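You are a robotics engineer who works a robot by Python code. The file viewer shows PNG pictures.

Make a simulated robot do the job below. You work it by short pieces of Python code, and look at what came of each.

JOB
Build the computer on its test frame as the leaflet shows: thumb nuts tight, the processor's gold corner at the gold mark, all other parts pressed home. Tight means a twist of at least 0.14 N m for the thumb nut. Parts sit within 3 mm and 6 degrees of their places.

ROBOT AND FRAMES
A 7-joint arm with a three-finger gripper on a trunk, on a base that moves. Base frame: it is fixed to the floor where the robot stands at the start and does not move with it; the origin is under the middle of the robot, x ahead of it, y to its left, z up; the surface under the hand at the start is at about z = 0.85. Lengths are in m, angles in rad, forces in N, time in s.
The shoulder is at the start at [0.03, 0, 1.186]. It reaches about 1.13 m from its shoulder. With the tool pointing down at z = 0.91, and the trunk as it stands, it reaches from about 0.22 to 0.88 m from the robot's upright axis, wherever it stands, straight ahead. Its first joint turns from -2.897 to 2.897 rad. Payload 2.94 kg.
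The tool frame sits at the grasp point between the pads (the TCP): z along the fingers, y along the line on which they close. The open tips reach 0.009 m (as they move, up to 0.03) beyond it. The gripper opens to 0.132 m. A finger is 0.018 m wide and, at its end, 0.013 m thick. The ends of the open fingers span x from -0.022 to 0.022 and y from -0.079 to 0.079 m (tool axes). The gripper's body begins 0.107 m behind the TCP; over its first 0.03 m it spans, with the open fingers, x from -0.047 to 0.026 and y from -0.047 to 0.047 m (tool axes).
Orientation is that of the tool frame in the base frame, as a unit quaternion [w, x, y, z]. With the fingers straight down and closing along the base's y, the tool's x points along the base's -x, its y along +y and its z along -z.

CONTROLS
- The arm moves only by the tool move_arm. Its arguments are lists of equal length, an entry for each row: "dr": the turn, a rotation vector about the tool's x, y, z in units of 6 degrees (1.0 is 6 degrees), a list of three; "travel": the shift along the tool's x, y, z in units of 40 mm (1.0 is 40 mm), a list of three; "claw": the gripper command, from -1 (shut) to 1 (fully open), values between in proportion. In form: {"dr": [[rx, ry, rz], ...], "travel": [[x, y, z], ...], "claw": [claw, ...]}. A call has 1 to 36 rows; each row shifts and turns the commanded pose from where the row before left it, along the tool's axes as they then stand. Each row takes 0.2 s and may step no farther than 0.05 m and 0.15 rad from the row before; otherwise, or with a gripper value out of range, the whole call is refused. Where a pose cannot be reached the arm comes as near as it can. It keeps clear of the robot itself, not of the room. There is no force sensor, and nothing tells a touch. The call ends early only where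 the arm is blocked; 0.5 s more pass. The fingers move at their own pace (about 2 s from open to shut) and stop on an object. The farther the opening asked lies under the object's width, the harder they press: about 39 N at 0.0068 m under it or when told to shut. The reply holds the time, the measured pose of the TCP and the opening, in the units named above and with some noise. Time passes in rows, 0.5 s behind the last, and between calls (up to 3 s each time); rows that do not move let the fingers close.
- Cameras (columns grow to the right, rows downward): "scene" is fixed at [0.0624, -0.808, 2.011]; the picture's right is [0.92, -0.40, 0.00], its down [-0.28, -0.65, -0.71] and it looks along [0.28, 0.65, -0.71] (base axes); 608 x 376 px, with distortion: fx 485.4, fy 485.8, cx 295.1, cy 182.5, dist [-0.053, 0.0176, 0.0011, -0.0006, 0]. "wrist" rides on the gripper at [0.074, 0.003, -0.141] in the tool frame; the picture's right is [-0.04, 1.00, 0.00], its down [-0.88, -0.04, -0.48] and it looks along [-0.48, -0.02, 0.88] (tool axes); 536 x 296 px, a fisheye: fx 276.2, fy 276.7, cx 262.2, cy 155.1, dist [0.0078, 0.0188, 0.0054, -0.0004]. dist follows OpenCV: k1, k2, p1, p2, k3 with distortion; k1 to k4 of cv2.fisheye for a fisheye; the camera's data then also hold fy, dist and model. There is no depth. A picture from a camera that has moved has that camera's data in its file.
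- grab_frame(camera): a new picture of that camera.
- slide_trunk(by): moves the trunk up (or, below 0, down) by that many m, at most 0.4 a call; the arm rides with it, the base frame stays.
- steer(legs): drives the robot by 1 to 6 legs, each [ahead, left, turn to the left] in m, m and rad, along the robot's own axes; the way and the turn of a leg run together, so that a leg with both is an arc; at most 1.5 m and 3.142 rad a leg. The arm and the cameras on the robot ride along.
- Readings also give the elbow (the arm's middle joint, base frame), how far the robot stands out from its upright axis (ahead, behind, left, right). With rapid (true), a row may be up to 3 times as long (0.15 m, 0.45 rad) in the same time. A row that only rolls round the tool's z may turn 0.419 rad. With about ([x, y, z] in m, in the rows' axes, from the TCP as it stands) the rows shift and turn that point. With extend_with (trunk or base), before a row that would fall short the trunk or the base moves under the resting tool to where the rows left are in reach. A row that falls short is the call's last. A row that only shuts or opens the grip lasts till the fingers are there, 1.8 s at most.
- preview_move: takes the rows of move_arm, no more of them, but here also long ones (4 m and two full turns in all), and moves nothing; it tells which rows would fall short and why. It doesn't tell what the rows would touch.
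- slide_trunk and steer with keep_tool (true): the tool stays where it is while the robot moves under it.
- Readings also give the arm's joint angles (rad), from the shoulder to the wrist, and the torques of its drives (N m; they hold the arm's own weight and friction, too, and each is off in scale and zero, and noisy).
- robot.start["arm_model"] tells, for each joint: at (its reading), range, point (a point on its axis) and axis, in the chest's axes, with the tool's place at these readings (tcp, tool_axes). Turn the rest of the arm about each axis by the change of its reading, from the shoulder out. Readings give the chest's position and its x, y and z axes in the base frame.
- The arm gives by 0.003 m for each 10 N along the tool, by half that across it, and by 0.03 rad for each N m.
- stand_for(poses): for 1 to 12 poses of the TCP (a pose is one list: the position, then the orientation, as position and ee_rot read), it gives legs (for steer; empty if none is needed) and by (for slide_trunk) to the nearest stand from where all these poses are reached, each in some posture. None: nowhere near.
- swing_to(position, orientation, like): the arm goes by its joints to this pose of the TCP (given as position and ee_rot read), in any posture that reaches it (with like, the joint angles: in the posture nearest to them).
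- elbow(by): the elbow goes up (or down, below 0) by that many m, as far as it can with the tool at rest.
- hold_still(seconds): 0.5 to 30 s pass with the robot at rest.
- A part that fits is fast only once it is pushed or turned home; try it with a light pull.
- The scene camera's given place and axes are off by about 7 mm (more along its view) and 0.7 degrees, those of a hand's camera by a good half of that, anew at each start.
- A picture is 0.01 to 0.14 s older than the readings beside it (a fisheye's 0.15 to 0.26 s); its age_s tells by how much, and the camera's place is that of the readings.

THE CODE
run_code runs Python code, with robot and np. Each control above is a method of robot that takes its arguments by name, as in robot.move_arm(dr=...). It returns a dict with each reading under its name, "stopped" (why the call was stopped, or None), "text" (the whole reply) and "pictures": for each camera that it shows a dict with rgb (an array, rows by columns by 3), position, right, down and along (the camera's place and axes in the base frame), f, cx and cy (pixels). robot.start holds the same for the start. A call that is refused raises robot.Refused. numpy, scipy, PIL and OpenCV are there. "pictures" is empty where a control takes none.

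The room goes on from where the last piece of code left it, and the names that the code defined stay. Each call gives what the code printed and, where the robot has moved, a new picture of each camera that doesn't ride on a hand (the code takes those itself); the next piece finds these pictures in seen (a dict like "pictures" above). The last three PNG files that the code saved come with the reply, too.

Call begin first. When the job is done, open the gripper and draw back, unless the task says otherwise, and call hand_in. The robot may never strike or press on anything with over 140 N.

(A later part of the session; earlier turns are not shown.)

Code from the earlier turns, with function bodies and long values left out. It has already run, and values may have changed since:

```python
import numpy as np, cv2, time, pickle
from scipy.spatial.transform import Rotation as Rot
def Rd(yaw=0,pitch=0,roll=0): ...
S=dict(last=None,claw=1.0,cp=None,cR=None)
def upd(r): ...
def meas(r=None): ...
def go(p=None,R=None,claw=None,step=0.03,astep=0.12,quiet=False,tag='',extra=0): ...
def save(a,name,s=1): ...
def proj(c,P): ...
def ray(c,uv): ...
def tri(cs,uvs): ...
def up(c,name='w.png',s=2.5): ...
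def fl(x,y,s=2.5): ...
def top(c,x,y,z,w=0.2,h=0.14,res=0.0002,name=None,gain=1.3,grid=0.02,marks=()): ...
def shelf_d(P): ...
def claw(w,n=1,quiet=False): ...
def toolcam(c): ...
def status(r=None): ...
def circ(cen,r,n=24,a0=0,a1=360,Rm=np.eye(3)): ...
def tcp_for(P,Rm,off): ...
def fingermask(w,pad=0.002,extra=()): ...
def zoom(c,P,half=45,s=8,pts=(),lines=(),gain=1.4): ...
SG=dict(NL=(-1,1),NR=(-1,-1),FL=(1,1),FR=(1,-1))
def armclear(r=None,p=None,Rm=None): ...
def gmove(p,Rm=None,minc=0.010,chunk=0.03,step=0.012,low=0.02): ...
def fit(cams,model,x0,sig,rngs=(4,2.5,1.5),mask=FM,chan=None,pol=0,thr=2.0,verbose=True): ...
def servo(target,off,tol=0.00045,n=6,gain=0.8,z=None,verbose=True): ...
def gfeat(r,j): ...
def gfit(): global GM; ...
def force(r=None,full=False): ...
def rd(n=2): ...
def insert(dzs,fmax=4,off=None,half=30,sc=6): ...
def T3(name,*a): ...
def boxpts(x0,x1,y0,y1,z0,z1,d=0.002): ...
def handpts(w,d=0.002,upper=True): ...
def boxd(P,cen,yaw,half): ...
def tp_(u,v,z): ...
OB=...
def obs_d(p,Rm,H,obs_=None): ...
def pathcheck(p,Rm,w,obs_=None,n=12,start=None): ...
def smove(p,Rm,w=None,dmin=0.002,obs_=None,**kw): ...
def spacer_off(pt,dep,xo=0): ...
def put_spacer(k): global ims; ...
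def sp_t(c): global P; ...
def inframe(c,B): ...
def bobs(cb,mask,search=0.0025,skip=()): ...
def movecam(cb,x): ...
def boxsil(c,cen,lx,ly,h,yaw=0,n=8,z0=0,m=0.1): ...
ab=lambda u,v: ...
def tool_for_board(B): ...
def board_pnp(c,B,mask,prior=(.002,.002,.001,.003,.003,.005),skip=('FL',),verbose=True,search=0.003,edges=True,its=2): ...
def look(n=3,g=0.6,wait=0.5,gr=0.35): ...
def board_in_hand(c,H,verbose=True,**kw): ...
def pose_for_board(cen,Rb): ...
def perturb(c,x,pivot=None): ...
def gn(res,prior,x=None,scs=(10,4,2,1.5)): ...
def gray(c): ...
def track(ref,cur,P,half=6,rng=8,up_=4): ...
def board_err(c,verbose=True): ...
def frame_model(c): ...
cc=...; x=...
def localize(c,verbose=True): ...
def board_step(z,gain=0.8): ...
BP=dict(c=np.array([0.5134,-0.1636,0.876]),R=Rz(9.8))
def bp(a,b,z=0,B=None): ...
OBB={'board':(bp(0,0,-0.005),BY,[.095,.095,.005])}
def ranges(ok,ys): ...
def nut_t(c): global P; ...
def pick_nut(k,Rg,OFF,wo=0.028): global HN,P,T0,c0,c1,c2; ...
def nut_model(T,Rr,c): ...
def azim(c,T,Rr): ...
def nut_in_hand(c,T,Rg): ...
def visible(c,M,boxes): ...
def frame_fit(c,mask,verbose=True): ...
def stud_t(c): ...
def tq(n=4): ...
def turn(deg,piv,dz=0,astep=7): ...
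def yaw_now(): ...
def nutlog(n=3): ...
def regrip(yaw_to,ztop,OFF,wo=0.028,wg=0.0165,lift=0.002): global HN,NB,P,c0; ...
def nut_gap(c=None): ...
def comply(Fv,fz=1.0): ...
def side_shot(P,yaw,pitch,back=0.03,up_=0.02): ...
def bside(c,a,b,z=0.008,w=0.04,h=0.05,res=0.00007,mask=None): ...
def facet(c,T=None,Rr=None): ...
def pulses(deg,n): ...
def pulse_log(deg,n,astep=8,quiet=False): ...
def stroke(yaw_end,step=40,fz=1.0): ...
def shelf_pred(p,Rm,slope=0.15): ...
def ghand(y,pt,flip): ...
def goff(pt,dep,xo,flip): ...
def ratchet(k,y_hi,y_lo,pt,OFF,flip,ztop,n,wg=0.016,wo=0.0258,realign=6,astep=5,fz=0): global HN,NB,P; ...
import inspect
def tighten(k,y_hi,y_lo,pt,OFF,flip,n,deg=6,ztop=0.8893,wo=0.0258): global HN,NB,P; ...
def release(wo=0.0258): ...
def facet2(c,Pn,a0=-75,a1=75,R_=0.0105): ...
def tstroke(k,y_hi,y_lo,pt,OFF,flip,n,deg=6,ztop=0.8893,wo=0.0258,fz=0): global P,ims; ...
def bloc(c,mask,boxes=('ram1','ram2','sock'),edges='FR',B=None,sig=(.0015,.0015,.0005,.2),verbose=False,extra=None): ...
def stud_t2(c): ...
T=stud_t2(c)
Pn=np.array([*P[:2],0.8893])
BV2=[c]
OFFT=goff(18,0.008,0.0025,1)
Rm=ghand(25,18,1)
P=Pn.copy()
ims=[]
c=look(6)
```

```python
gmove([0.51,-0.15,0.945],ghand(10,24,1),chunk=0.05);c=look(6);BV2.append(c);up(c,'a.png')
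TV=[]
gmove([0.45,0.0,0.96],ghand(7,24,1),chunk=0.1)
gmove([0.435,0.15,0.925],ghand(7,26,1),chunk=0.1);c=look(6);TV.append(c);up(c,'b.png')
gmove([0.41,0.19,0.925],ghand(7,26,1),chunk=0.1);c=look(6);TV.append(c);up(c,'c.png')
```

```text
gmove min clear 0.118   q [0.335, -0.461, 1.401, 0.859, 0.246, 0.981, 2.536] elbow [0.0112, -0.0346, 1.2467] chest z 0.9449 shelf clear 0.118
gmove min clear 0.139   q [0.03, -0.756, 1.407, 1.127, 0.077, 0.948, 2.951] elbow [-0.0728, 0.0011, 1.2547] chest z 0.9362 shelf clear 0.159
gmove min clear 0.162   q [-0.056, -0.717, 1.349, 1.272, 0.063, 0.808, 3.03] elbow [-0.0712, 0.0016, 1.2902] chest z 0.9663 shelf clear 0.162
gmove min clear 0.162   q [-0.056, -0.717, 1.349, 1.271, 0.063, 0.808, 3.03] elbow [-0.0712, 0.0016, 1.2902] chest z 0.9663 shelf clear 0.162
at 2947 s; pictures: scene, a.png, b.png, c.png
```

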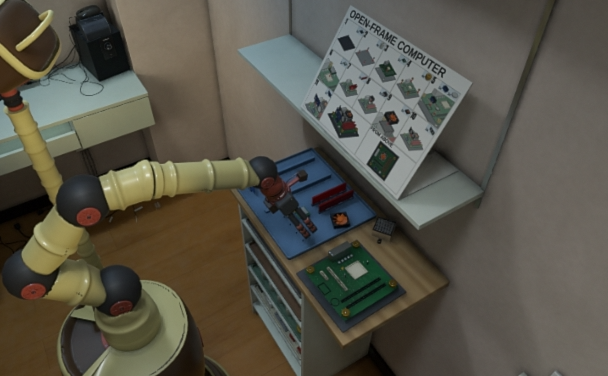

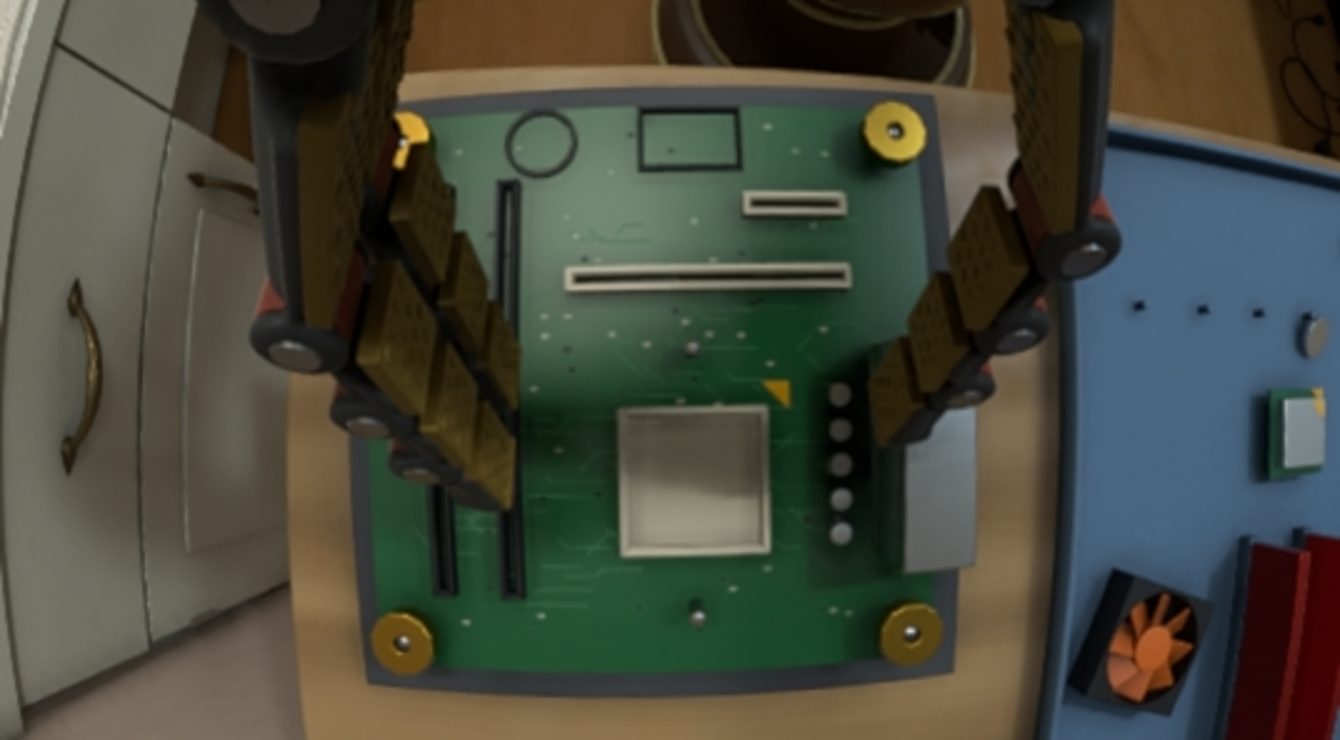

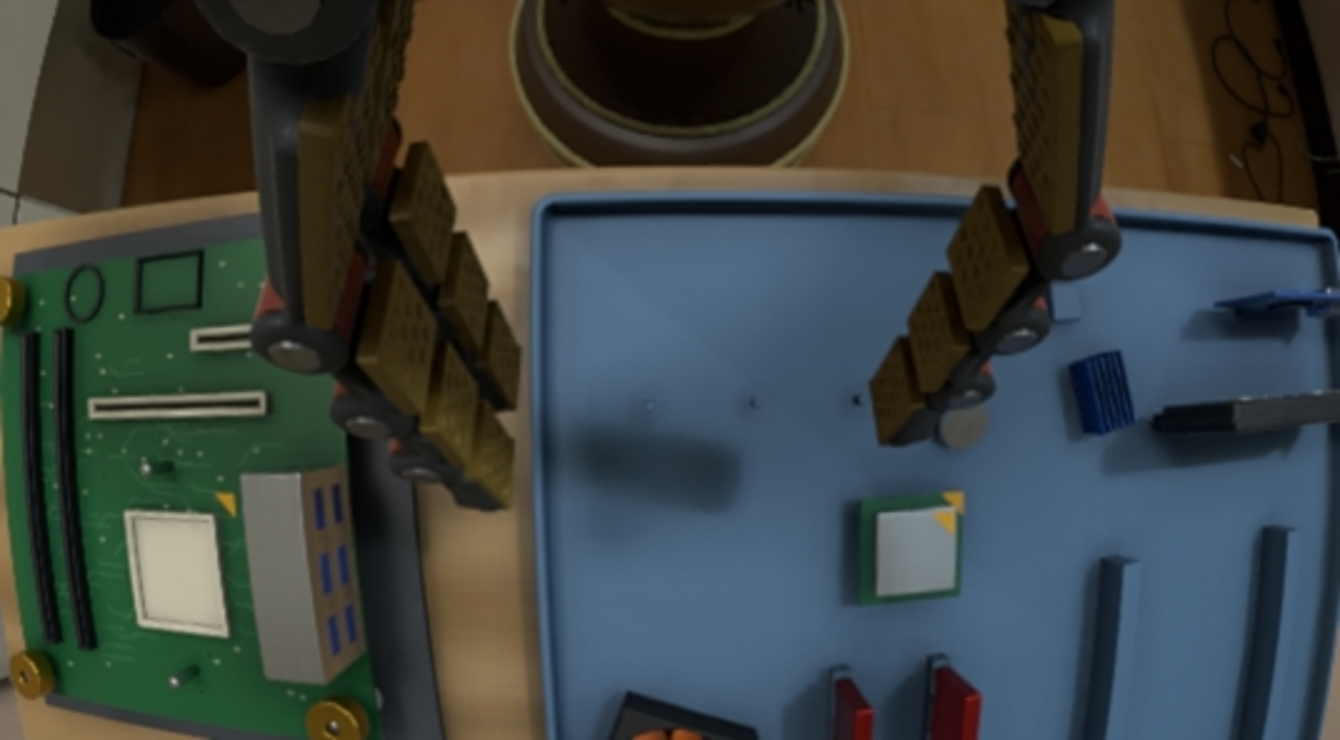

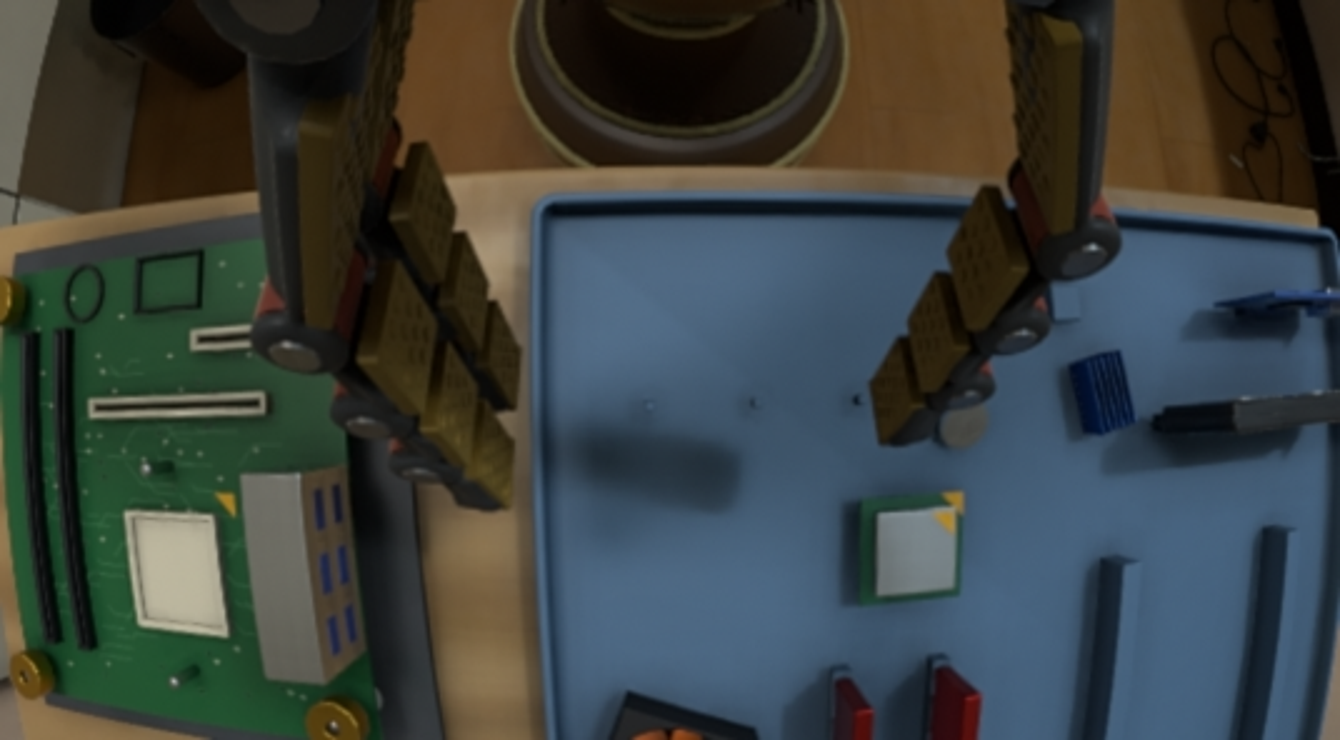

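```python
print(S['cp'],meas()[0]);print(S['cR'].round(3),meas()[1].round(3));print(S['last']['text'])
```

```text
[0.4455 0.0432 0.9499] [0.4444 0.0427 0.9496]
[[ 0.895  0.127  0.427]
 [ 0.113 -0.992  0.059]
 [ 0.431 -0.004 -0.902]] [[ 0.901  0.138  0.412]
 [ 0.12  -0.99   0.069]
 [ 0.418 -0.013 -0.908]]
time: 2946.7
position: [0.4444, 0.0427, 0.9496]
ee_rot: [-0.021, 0.975, 0.066, 0.213]
opening: 0.09
joint angles: [-0.056, -0.717, 1.349, 1.271, 0.063, 0.808, 3.03]
joint torques: [0.49, -13.12, -31.06, -14.64, 0.04, -1.45, -0.03]
elbow: [-0.0712, 0.0016, 1.2902]
trunk travel left (down, up): [-0.031, 0.509]
robot x, y, heading: [-0.1188, 0.001, -0.002]
stands out: [0.603, 0.287, 0.276, 0.27]
chest position: [-0.1176, 0.0016, 0.9663]
chest axes: [[1.0, 0.0, -0.0025], [0.0, 1.0, -0.001], [0.0025, 0.001, 1.0]]
at 2947 s; pictures: none, as the robot has not moved
```

```python
def gmove(p,Rm=None,minc=0.010,chunk=0.03,step=0.012,low=0.02,astep=0.06,quiet=False):
    p=np.array(p,float);Rm=S['cR'] if Rm is None else Rm
    pa,Ra=S['cp'].copy(),S['cR'].copy();rv=Rot.from_matrix(Ra.T@Rm).as_rotvec()
    wa=pa-Ra[:,2]*0.268;wb=p-Rm[:,2]*0.268
    n=int(max(1,np.ceil(max(np.linalg.norm(p-pa),np.linalg.norm(wb-wa),np.linalg.norm(rv)*0.15)/chunk)))
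    mc=1
    for i in range(1,n+1):
        pi=pa+(p-pa)*i/n;Ri=Ra@Rot.from_rotvec(rv*i/n).as_matrix()
        cl=armclear(None,pi,Ri)
        if cl<low and cl<shelf_d(pi-Ri[:,2]*0.268)-0.043-0.001:
            upd(robot.elbow(by=-0.06));cl=armclear(None,pi,Ri)
        if cl<minc and cl<armclear()-0.0005:
            status();raise RuntimeError('shelf too near: %.3f at step %d/%d'%(cl,i,n))
        r=go(pi,Ri,step=step,astep=astep,quiet=True);mc=min(mc,armclear())
        if r['stopped'] or np.linalg.norm(S['cp']-pi)>0.0015 or Rot.from_matrix(S['cR'].T@Ri).magnitude()>0.02: status();raise RuntimeError('stopped or short: '+r['text'][:300])
    if not quiet: print('gmove min clear %.3f'%mc,end=' ');status()
TV=TV[:1]
gmove([0.42,0.06,0.98],Rd(-120,0),chunk=0.15,step=0.03,astep=0.12)
gmove([0.425,0.165,0.935],Rd(-110,0),chunk=0.15,step=0.03,astep=0.12);c=look(6);TV.append(c);up(c,'a.png')
gmove([0.42,0.16,0.96],Rd(-50,0),chunk=0.15,step=0.03,astep=0.12)
gmove([0.43,0.16,0.925],Rd(10,0),chunk=0.15,step=0.03,astep=0.12);c=look(6);TV.append(c);up(c,'b.png')
gmove([0.425,0.165,0.935],Rd(100,0),chunk=0.15,step=0.03,astep=0.12);c=look(6);TV.append(c);up(c,'c.png')
```

```text
gmove min clear 0.070   q [-0.108, -0.377, 1.129, 1.051, 0.009, 1.347, 2.189] elbow [0.0113, 0.0131, 1.3044] chest z 0.9624 shelf clear 0.070
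gmove min clear 0.053   q [-0.305, -0.288, 1.131, 1.025, 0.005, 1.281, 2.217] elbow [0.0348, 0.0386, 1.2879] chest z 0.9564 shelf clear 0.053
gmove min clear 0.058   q [-0.295, -0.295, 1.075, 1.042, 0.009, 1.328, 1.162] elbow [0.0267, 0.0346, 1.2961] chest z 0.9503 shelf clear 0.058
gmove min clear 0.052   q [-0.293, -0.26, 1.077, 1.066, 0.005, 1.264, 0.11] elbow [0.0383, 0.0381, 1.2868] chest z 0.945 shelf clear 0.052
gmove min clear 0.051   q [-0.305, -0.25, 1.026, 1.096, 0.005, 1.274, -1.452] elbow [0.0331, 0.0384, 1.2894] chest z 0.9411 shelf clear 0.053
at 2963 s; pictures: scene, a.png, b.png, c.png
```

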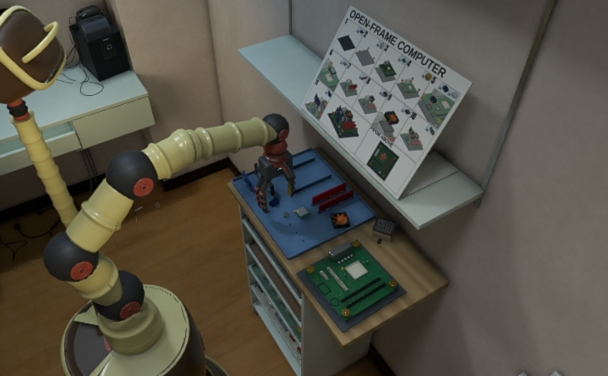

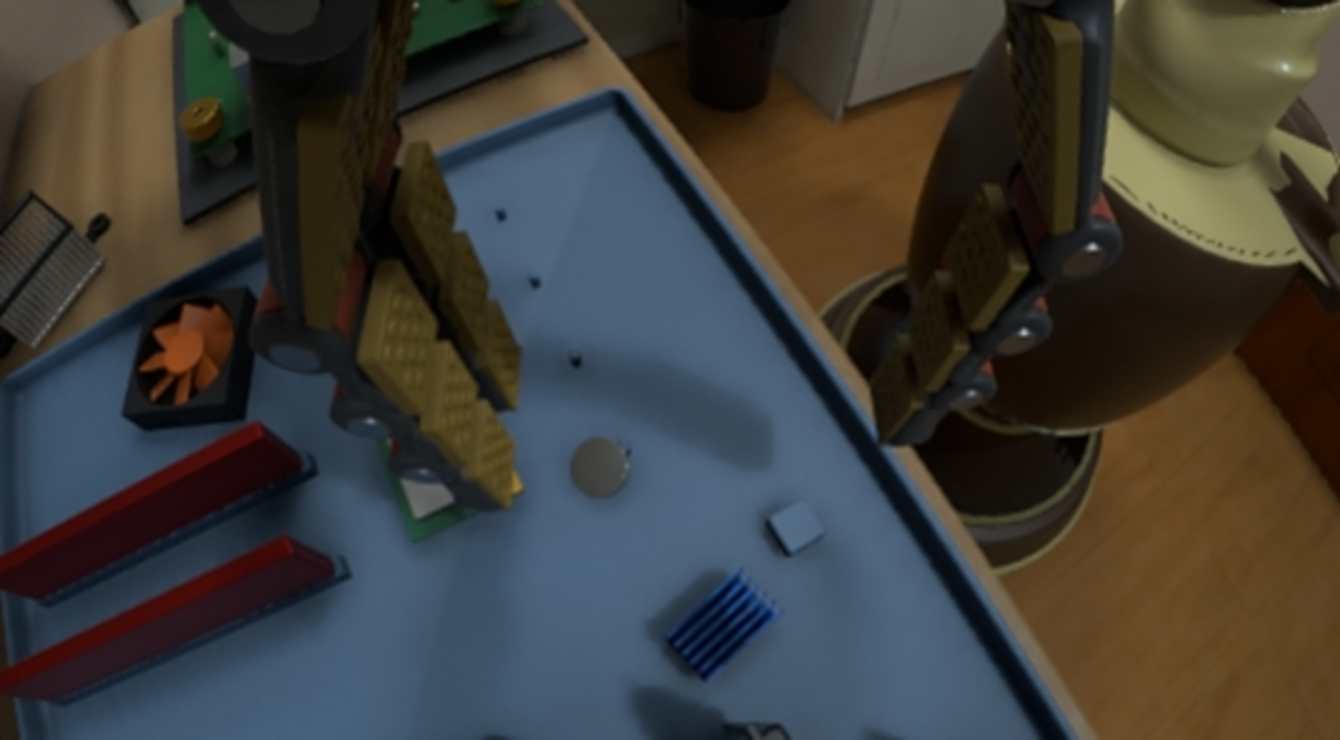

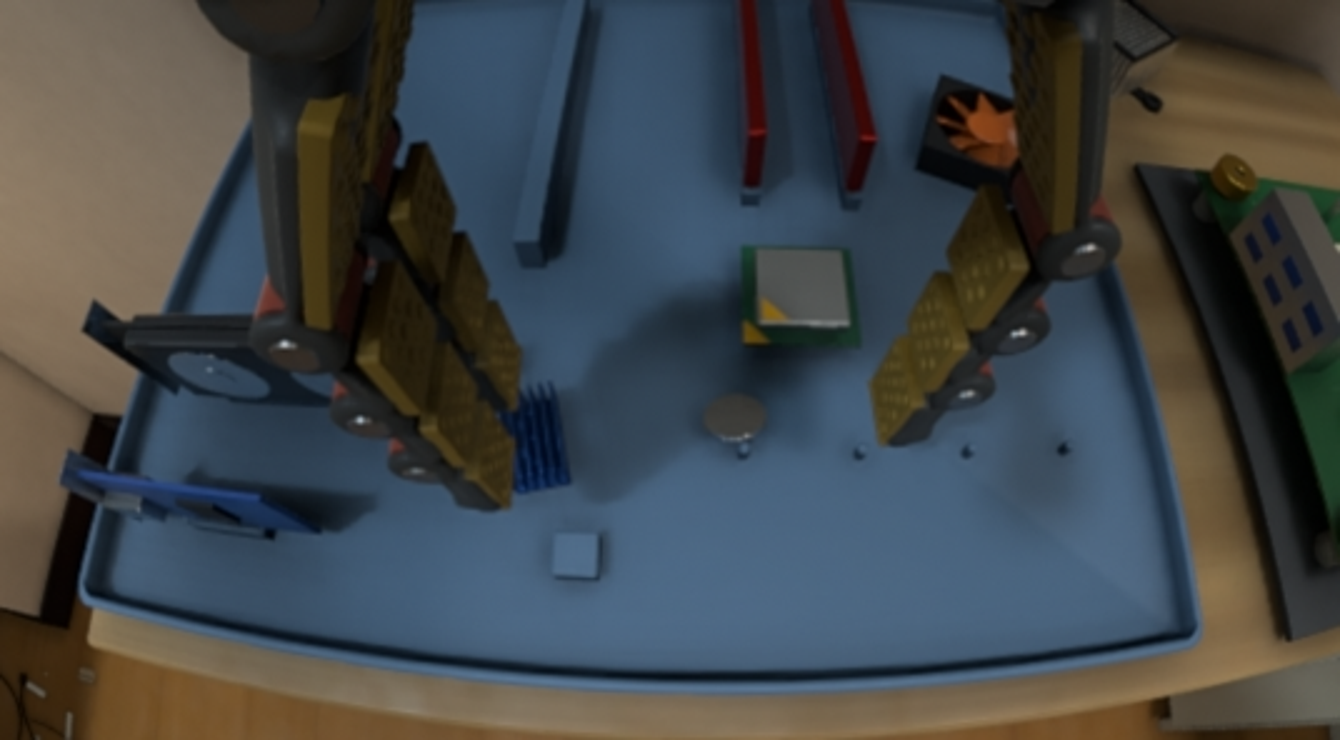

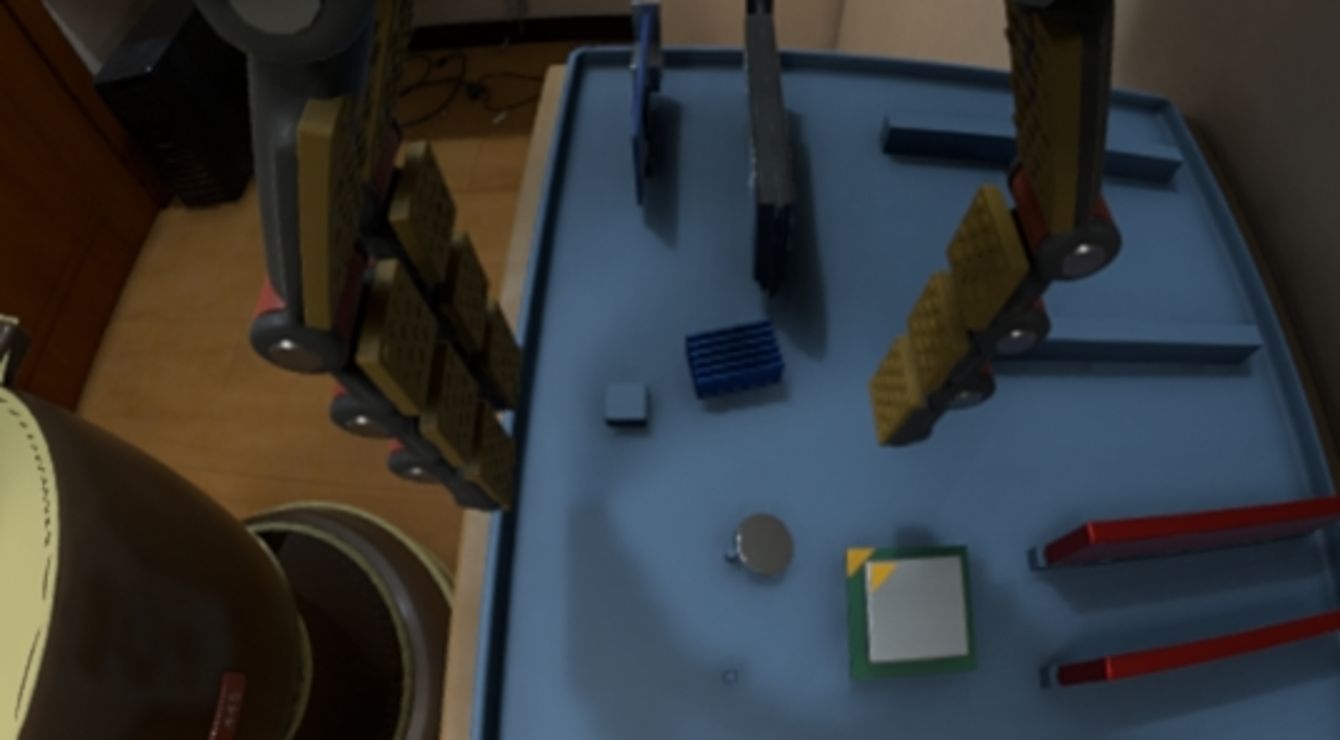

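```python
print(OB['hs'],OB['coin'],OB['cpu'])
ims=[zoom(c,[0.425,0.207,0.862],30,8,gain=2.2) for c in TV];ims2=[zoom(c,[0.44,0.142,0.860],20,12,gain=2.0) for c in TV]
save(np.vstack([np.hstack(ims),np.hstack(ims2)]),'a.png')
```

```text
([0.425, 0.207, 0.861], 22, [0.016, 0.01, 0.007]) ([0.437, 0.142, 0.861], 0, [0.009, 0.011, 0.008]) ([0.487, 0.127, 0.861], 6.8, [0.021, 0.021, 0.007])
at 2963 s; pictures: a.png
```

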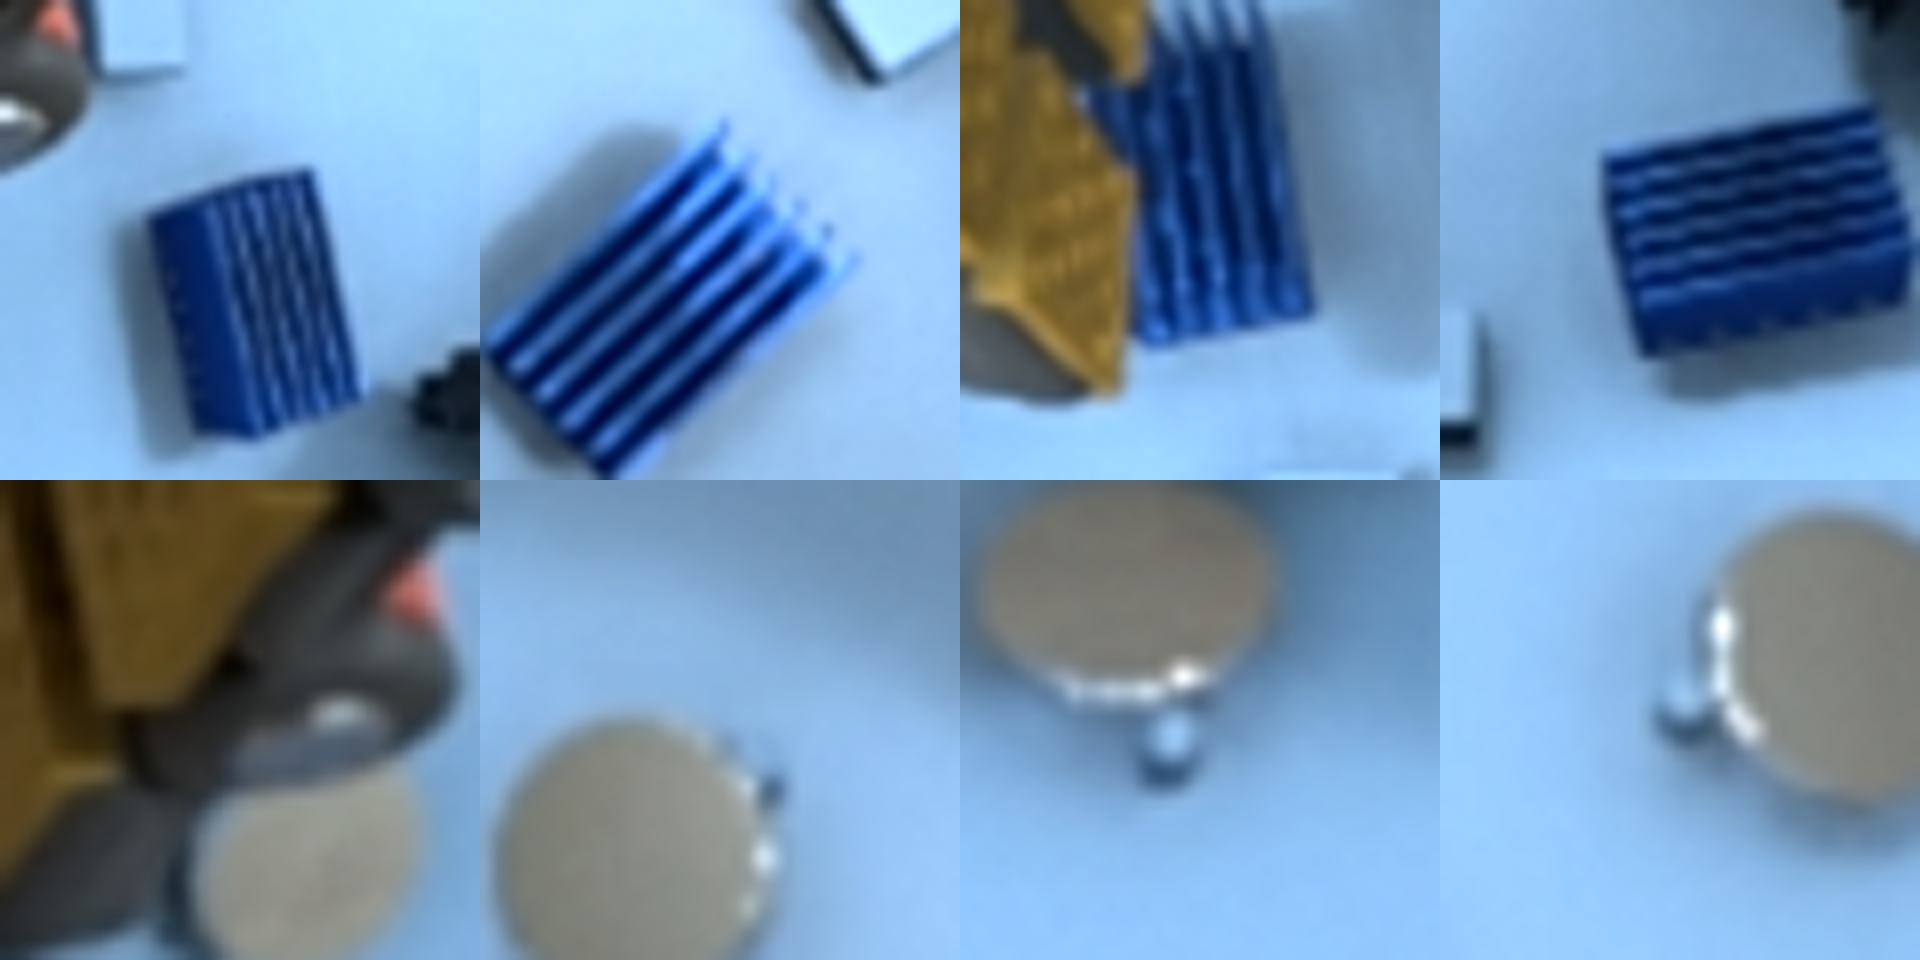

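```python
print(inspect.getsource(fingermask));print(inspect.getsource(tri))
m90=fingermask(0.09,0.001)
def disc_sil(c,T,Rm,r,h,n=36):
    "silhouette of a short cylinder; T top centre"
    d=Rm.T@(T-c['position']);az=np.degrees(np.arctan2(d[1],d[0]))
    return np.vstack([circ(T,r,n//2,az-88,az+88,Rm),circ(T-Rm[:,2]*h,r,n//2,az+92,az+268,Rm)])
def coinR(x): return Rot.from_rotvec(np.radians([x[3],x[4],0])).as_matrix()
cc=[fl(600,467),fl(735,418),fl(763,544)];T=tri(TV[1:],cc);print(T)
T=T[0] if isinstance(T,tuple) else T
x=fit(TV,lambda x,c:disc_sil(c,x[:3],coinR(x),x[5],x[6]),[*T,0,15,0.010,0.003],[.002,.002,.002,15,15,.0006,.0005],mask=m90,chan=[1,0,-1],rngs=(4,3,2,1.5))
CO=x
ims2=[zoom(c,x[:3],20,12,gain=2.0,pts=disc_sil(c,x[:3],coinR(x),x[5],x[6])[:,:3]) for c in TV]
def box_sil(c,cen,yaw,lx,ly,h,n=10,m=0.1,vert=True):
    "silhouette of an upright box; cen = bottom centre"
    M=[boxsil(c,cen[:2],lx,ly,h,yaw,n,cen[2],m)]
    return np.vstack(M)
x=fit(TV,lambda x,c:box_sil(c,x[:3],x[3],x[4],x[5],x[6]),[0.430,0.207,0.854,22,0.030,0.019,0.012],[.003,.003,.0007,4,.002,.002,.002],mask=m90,rngs=(6,4,2.5,1.5))
HS=x
ims=[zoom(c,x[:3]+[0,0,0.006],30,8,gain=2.2,pts=box_sil(c,x[:3],x[3],x[4],x[5],x[6])[:,:3]) for c in TV]
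save(np.vstack([np.hstack(ims),np.hstack(ims2)]),'a.png')
```

```text
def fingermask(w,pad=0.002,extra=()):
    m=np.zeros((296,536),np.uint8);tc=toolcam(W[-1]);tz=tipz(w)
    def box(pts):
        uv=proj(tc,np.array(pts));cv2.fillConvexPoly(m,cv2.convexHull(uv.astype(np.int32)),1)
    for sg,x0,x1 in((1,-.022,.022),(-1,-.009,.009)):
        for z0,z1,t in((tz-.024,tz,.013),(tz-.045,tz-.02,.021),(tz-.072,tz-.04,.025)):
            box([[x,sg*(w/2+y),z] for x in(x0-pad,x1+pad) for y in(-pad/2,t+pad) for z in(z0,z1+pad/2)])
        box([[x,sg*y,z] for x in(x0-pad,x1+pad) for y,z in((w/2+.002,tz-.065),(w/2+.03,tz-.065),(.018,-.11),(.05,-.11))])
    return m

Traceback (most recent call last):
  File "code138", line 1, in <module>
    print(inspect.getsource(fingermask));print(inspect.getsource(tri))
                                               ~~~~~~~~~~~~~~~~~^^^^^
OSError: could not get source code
at 2963 s; pictures: none, as the robot has not moved
```

```python
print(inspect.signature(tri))
m90=fingermask(0.09,0.001)
def tri2(cams,uvs):
    A_=np.zeros((3,3));b_=np.zeros(3)
    for c,u in zip(cams,uvs):
        d=ray(c,np.array([u],float))[0];d=d/np.linalg.norm(d);Q=np.eye(3)-np.outer(d,d);A_+=Q;b_+=Q@c['position']
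    X=np.linalg.solve(A_,b_);return X,[round(float(np.linalg.norm(proj(c,X)-u)),2) for c,u in zip(cams,uvs)]
def disc_sil(c,T,Rm,r,h,n=36):
    "silhouette of a short cylinder; T top centre"
    d=Rm.T@(T-c['position']);az=np.degrees(np.arctan2(d[1],d[0]))
    return np.vstack([circ(T,r,n//2,az-88,az+88,Rm),circ(T-Rm[:,2]*h,r,n//2,az+92,az+268,Rm)])
def coinR(x): return Rot.from_rotvec(np.radians([x[3],x[4],0])).as_matrix()
cc=[fl(600,467),fl(735,418),fl(763,544)];T,e_=tri2(TV[1:],cc);print(T,e_)
x=fit(TV,lambda x,c:disc_sil(c,x[:3],coinR(x),x[5],x[6]),[*T,0,15,0.010,0.003],[.002,.002,.002,15,15,.0006,.0005],mask=m90,chan=[1,0,-1],rngs=(4,3,2,1.5))
CO=x
ims2=[zoom(c,x[:3],20,12,gain=2.0,pts=disc_sil(c,x[:3],coinR(x),x[5],x[6])[:,:3]) for c in TV]
def box_sil(c,cen,yaw,lx,ly,h,n=10,m=0.1,vert=True):
    "silhouette of an upright box; cen = bottom centre"
    M=[boxsil(c,cen[:2],lx,ly,h,yaw,n,cen[2],m)]
    return np.vstack(M)
T,e_=tri2(TV[1:],[fl(722,625),fl(535,437),fl(735,360)]);print(T,e_)
x=fit(TV,lambda x,c:box_sil(c,x[:3],x[3],x[4],x[5],x[6]),[*T[:2],0.854,22,0.030,0.019,0.012],[.003,.003,.0007,4,.002,.002,.002],mask=m90,rngs=(6,4,2.5,1.5))
HS=x
ims=[zoom(c,x[:3]+[0,0,0.006],30,8,gain=2.2,pts=box_sil(c,x[:3],x[3],x[4],x[5],x[6])[:,:3]) for c in TV]
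save(np.vstack([np.hstack(ims),np.hstack(ims2)]),'a.png')
```

```text
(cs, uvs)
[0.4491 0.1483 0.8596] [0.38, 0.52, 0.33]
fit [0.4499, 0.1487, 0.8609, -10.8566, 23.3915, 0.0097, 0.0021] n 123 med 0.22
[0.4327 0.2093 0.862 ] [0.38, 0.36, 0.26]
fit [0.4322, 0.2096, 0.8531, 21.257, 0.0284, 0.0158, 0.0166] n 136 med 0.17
at 2963 s; pictures: a.png
```

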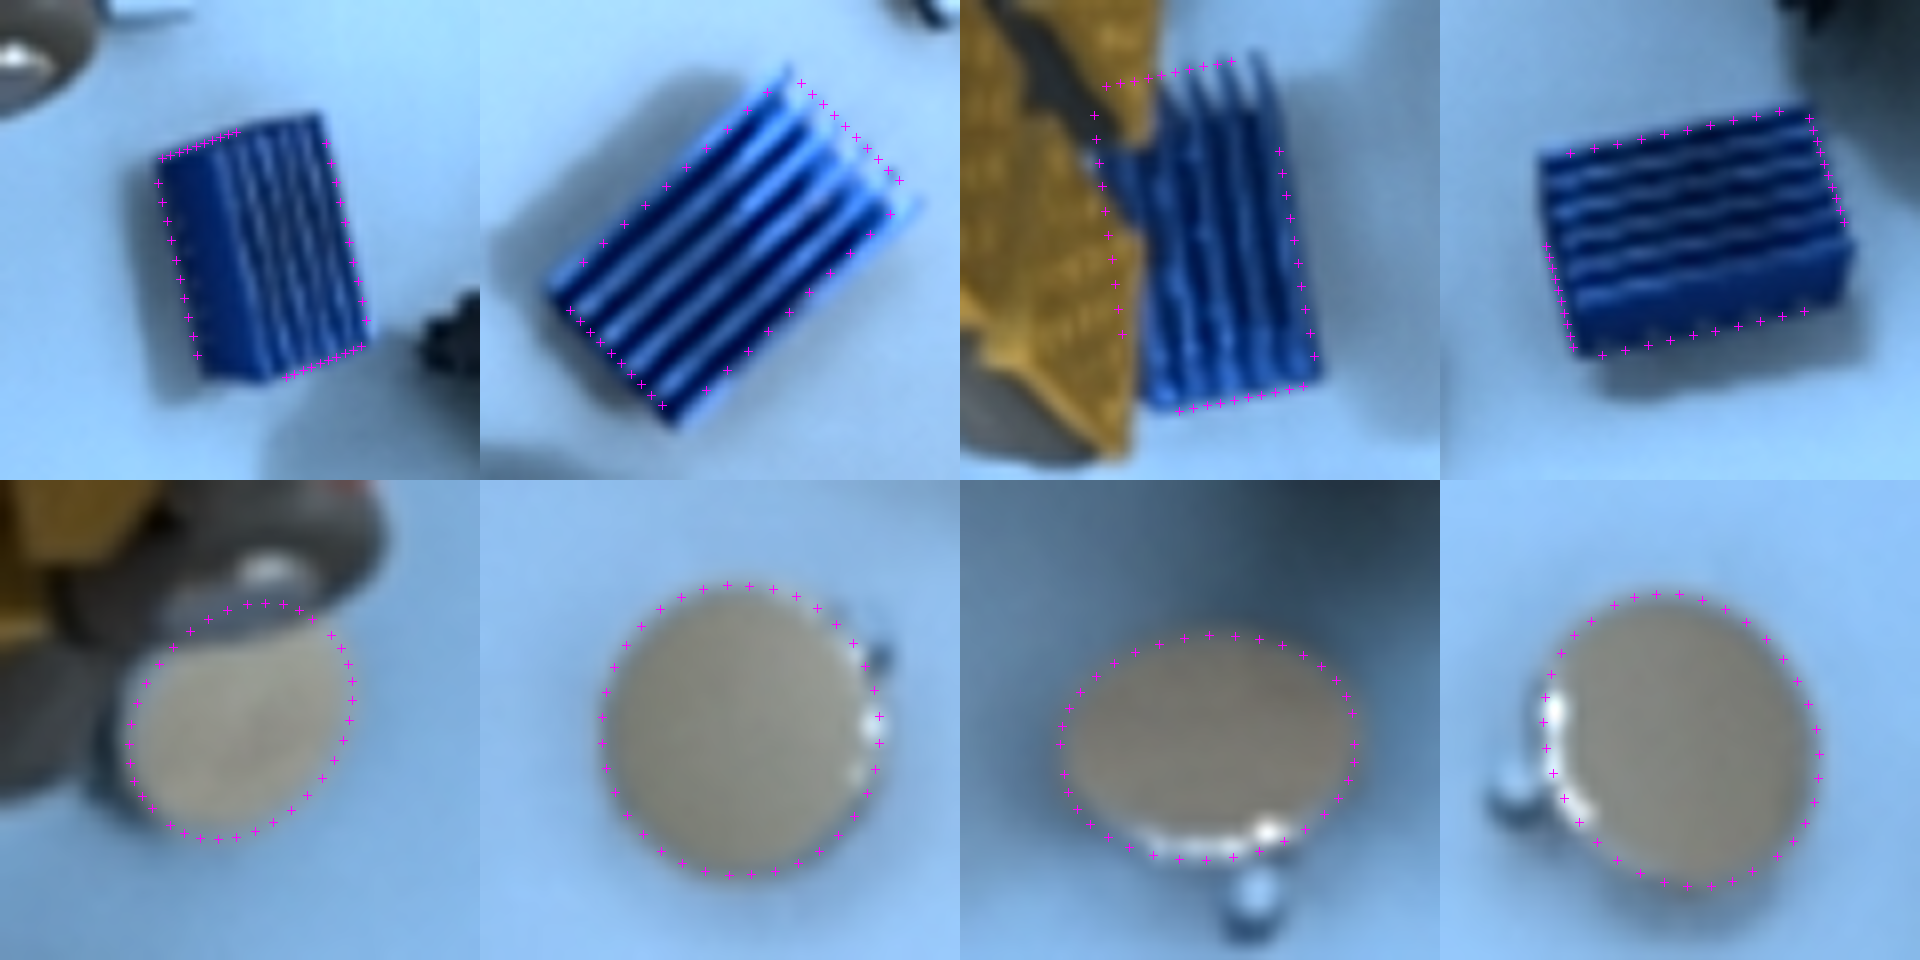

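```python
CV=[]
gmove([0.41,0.215,0.975],Rd(75,0),chunk=0.15,step=0.03,astep=0.12);c=look(6);CV.append(c);up(c,'a.png')
gmove([0.40,0.29,0.985],Rd(7,15),chunk=0.15,step=0.03,astep=0.12);c=look(6);CV.append(c);up(c,'b.png')
gmove([0.35,0.30,0.95],Rd(7,45),chunk=0.15,step=0.03,astep=0.12);c=look(6);CV.append(c);up(c,'c.png')
```

```text
gmove min clear 0.066   q [-0.405, -0.237, 0.963, 1.061, 0.005, 1.351, -0.904] elbow [0.0274, 0.0511, 1.2954] chest z 0.9372 shelf clear 0.066
gmove min clear 0.099   q [-0.586, -0.356, 1.009, 1.131, -0.127, 1.122, 0.508] elbow [-0.0151, 0.0489, 1.2926] chest z 0.9314 shelf clear 0.133
gmove min clear 0.223   q [-0.827, -0.855, 1.349, 1.473, -0.794, 0.688, 1.208] elbow [-0.108, -0.0202, 1.2672] chest z 0.939 shelf clear 0.309
at 2972 s; pictures: scene, a.png, b.png, c.png
```

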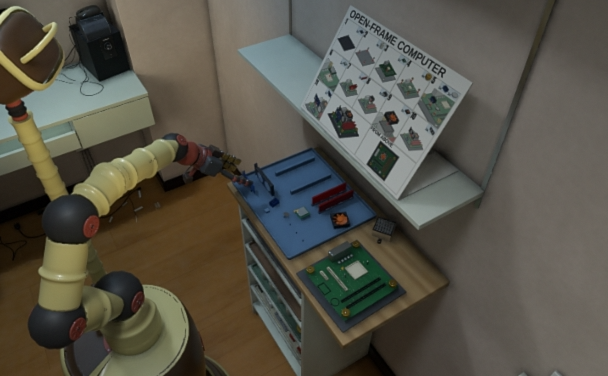

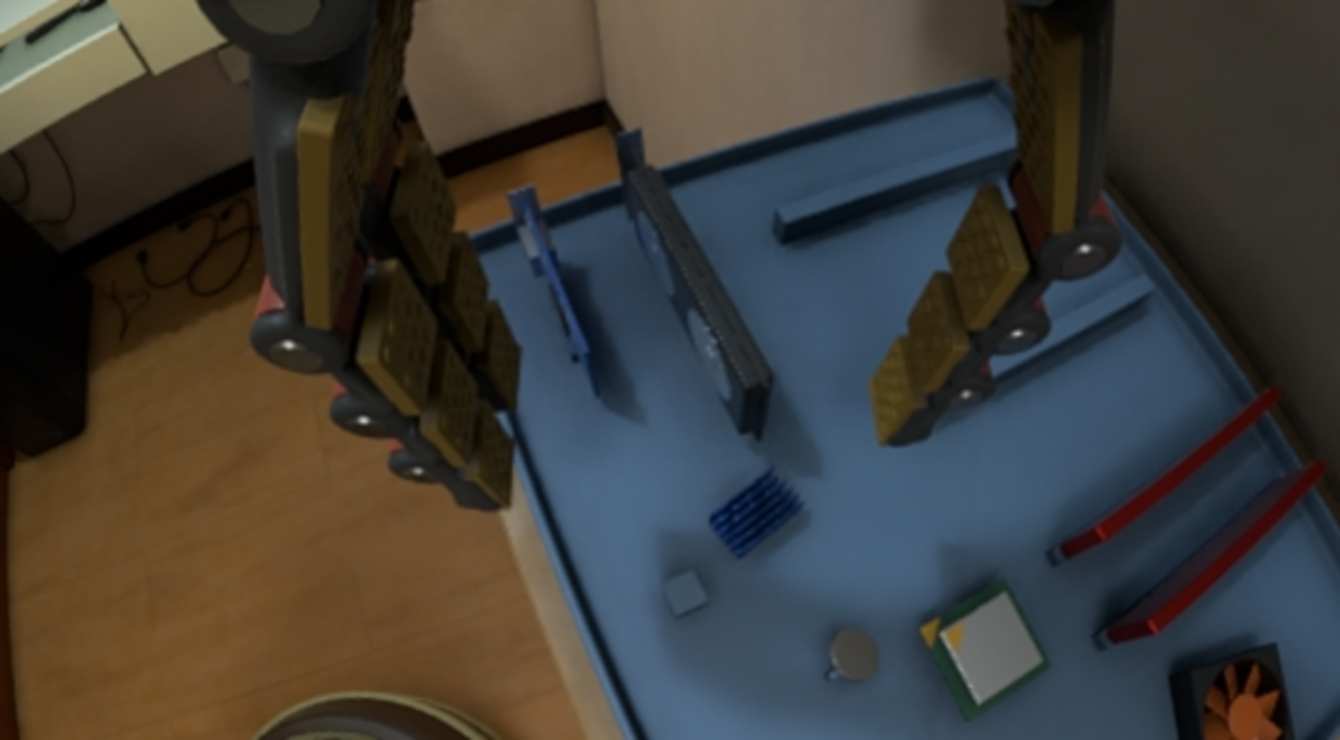

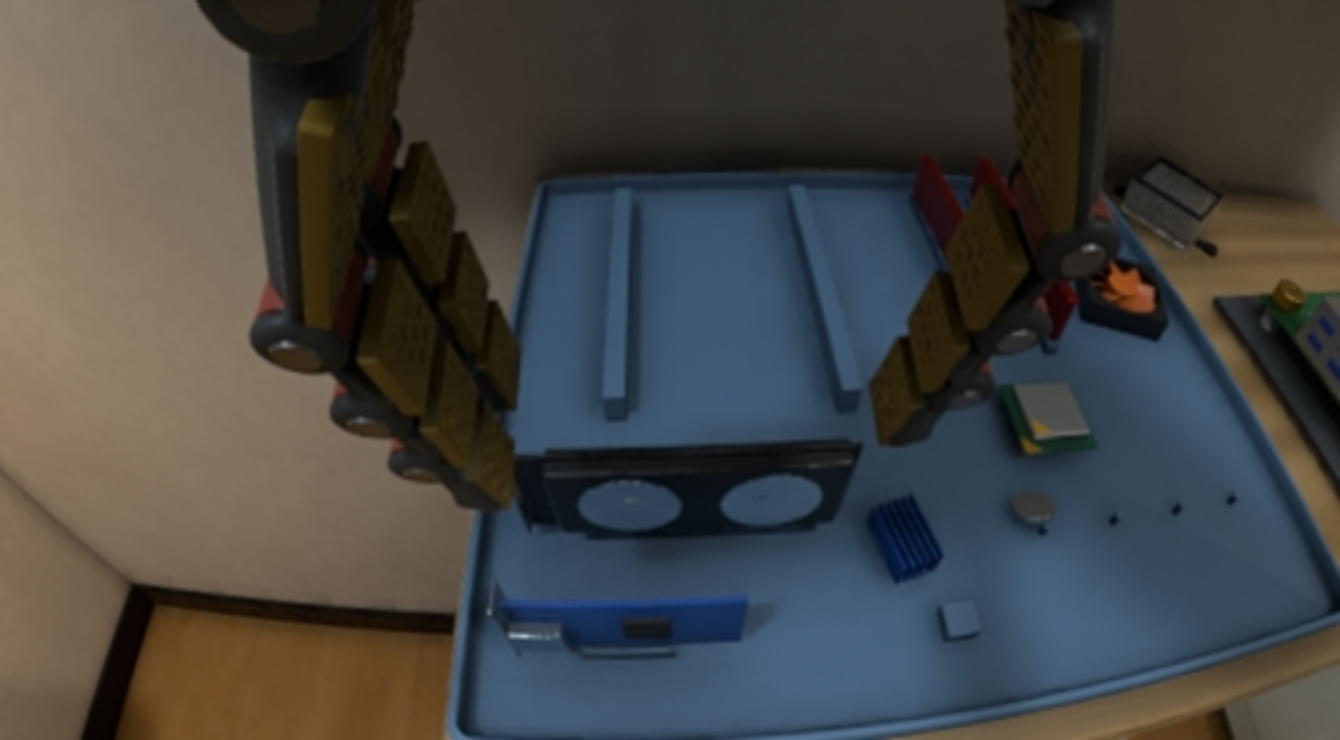

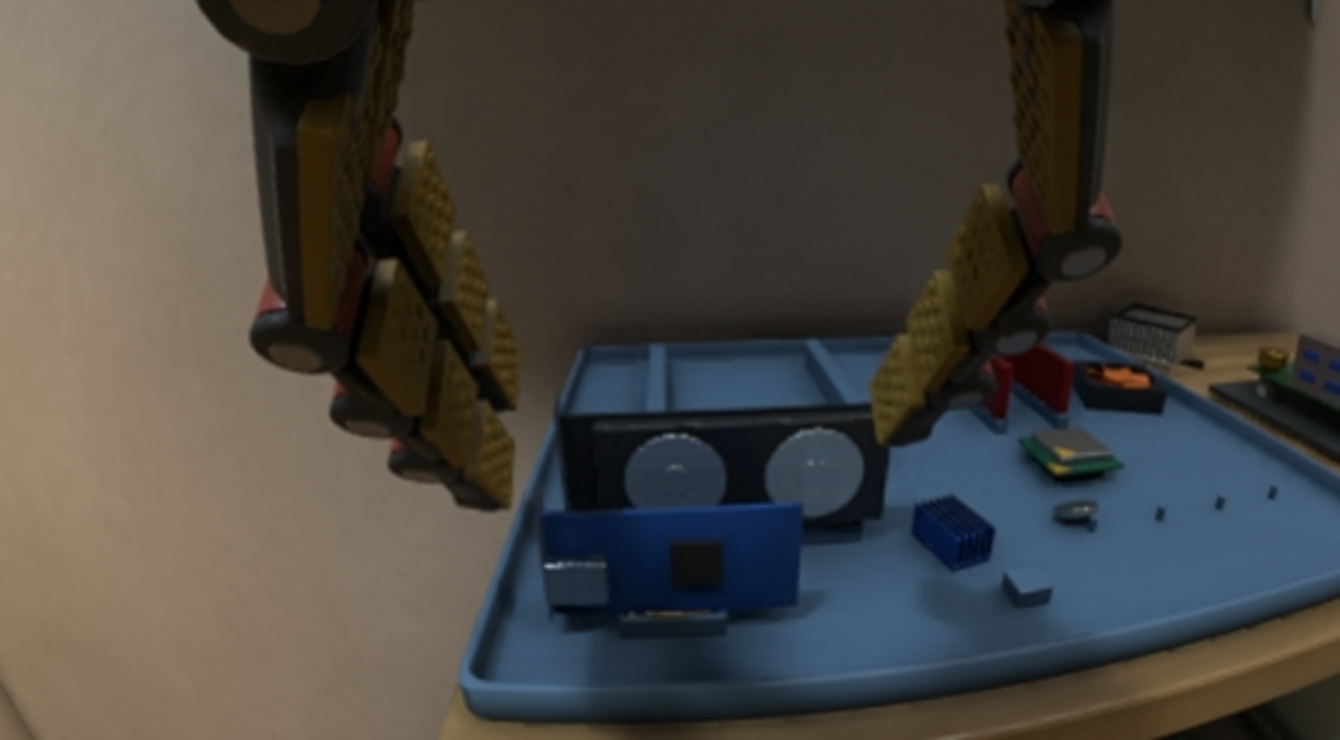

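```python
print('gpu top right back',tri2([CV[0],CV[1],TV[3]],[fl(773,376),fl(861,443),fl(790,203)]))
print('gpu top right front',tri2([CV[0],CV[1],TV[3]],[fl(745,390),fl(852,466),fl(756,205)]))
print('gpu bracket top',tri2([CV[0],CV[2],TV[2]],[fl(640,130),fl(560,403),fl(93,302)]))
print('net top right',tri2([CV[0],CV[1],CV[2]],[fl(589,352),fl(747,598),fl(802,504)]))
print('net bottom right',tri2([CV[0],CV[1],CV[2]],[fl(598,395),fl(743,640),fl(798,604)]))
print('ped',tri2([CV[0],CV[1],TV[3],TV[2]],[fl(686,592),fl(960,619),fl(626,401),fl(576,555)]))
OB['gpu']=([0.437,0.31,0.882],7,[0.009,0.074,0.029]);OB['net']=([0.378,0.32,0.877],7,[0.007,0.047,0.025])
OB['hs']=([*HS[:2],0.861],HS[3],[0.015,0.009,0.008]);OB['coin']=([0.449,0.148,0.859],0,[0.0105,0.0105,0.006])
ob={q:v for q,v in OB.items() if q!='hs'}
for y,w in((111.3,0.038),(21.3,0.027),(-68.7,0.038)):
    Rm=Rd(y,0);p=np.array([*HS[:2],0.8595+0.029]);print(y,[ (q,round(obs_d(p,Rm,handpts(w),{q:ob[q]})[0]*1e3,1)) for q in('gpu','net','ped','floor')])
```

```text
gpu top right back (array([0.4422, 0.2377, 0.9116]), [0.76, 1.71, 1.98])
gpu top right front (array([0.4334, 0.2392, 0.9073]), [1.49, 0.99, 0.54])
gpu bracket top (array([0.4302, 0.3561, 0.9148]), [0.7, 1.54, 2.39])
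net top right (array([0.3883, 0.2725, 0.8982]), [1.12, 0.68, 0.67])
net bottom right (array([0.3873, 0.272 , 0.8622]), [0.11, 0.34, 0.28])
ped (array([0.3984, 0.1895, 0.8597]), [0.93, 0.28, 0.77, 0.51])
111.3 [('gpu', np.float64(6.9)), ('net', np.float64(51.5)), ('ped', np.float64(3.7)), ('floor', np.float64(4.9))]
21.3 [('gpu', np.float64(-7.5)), ('net', np.float64(37.9)), ('ped', np.float64(20.5)), ('floor', np.float64(5.4))]
-68.7 [('gpu', np.float64(-4.3)), ('net', np.float64(61.7)), ('ped', np.float64(3.5)), ('floor', np.float64(4.9))]
at 2972 s; pictures: none, as the robot has not moved
```

```python
m26=fingermask(0.0258,0.001)
CB=[]
for c,m in zip(BV2,[m26,m90,m90,m90]):
    B_=board_pnp(c,BP,m,skip=tuple(SG),edges='NFLR');CB.append(inframe(c,B_))
im=[top(cb,-0.075,-0.005,0.002,0.10,0.05,0.0001,grid=0.01,gain=1.6) for cb in CB[1:]]
save(np.vstack(im),'a.png')
```

```text
board d mm [-0.84  0.2  -0.25] deg [-0.19  0.09 -0.63] blobs 13 med 0.53
board d mm [-0.75  0.9  -0.58] deg [ 0.05 -0.16 -0.58] blobs 18 med 0.48
board d mm [-0.52  0.13 -0.24] deg [ 0.08 -0.07 -0.56] blobs 14 med 0.39
board d mm [-0.73  0.27 -0.59] deg [-0.22  0.09 -0.55] blobs 16 med 0.70
at 2972 s; pictures: a.png
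```

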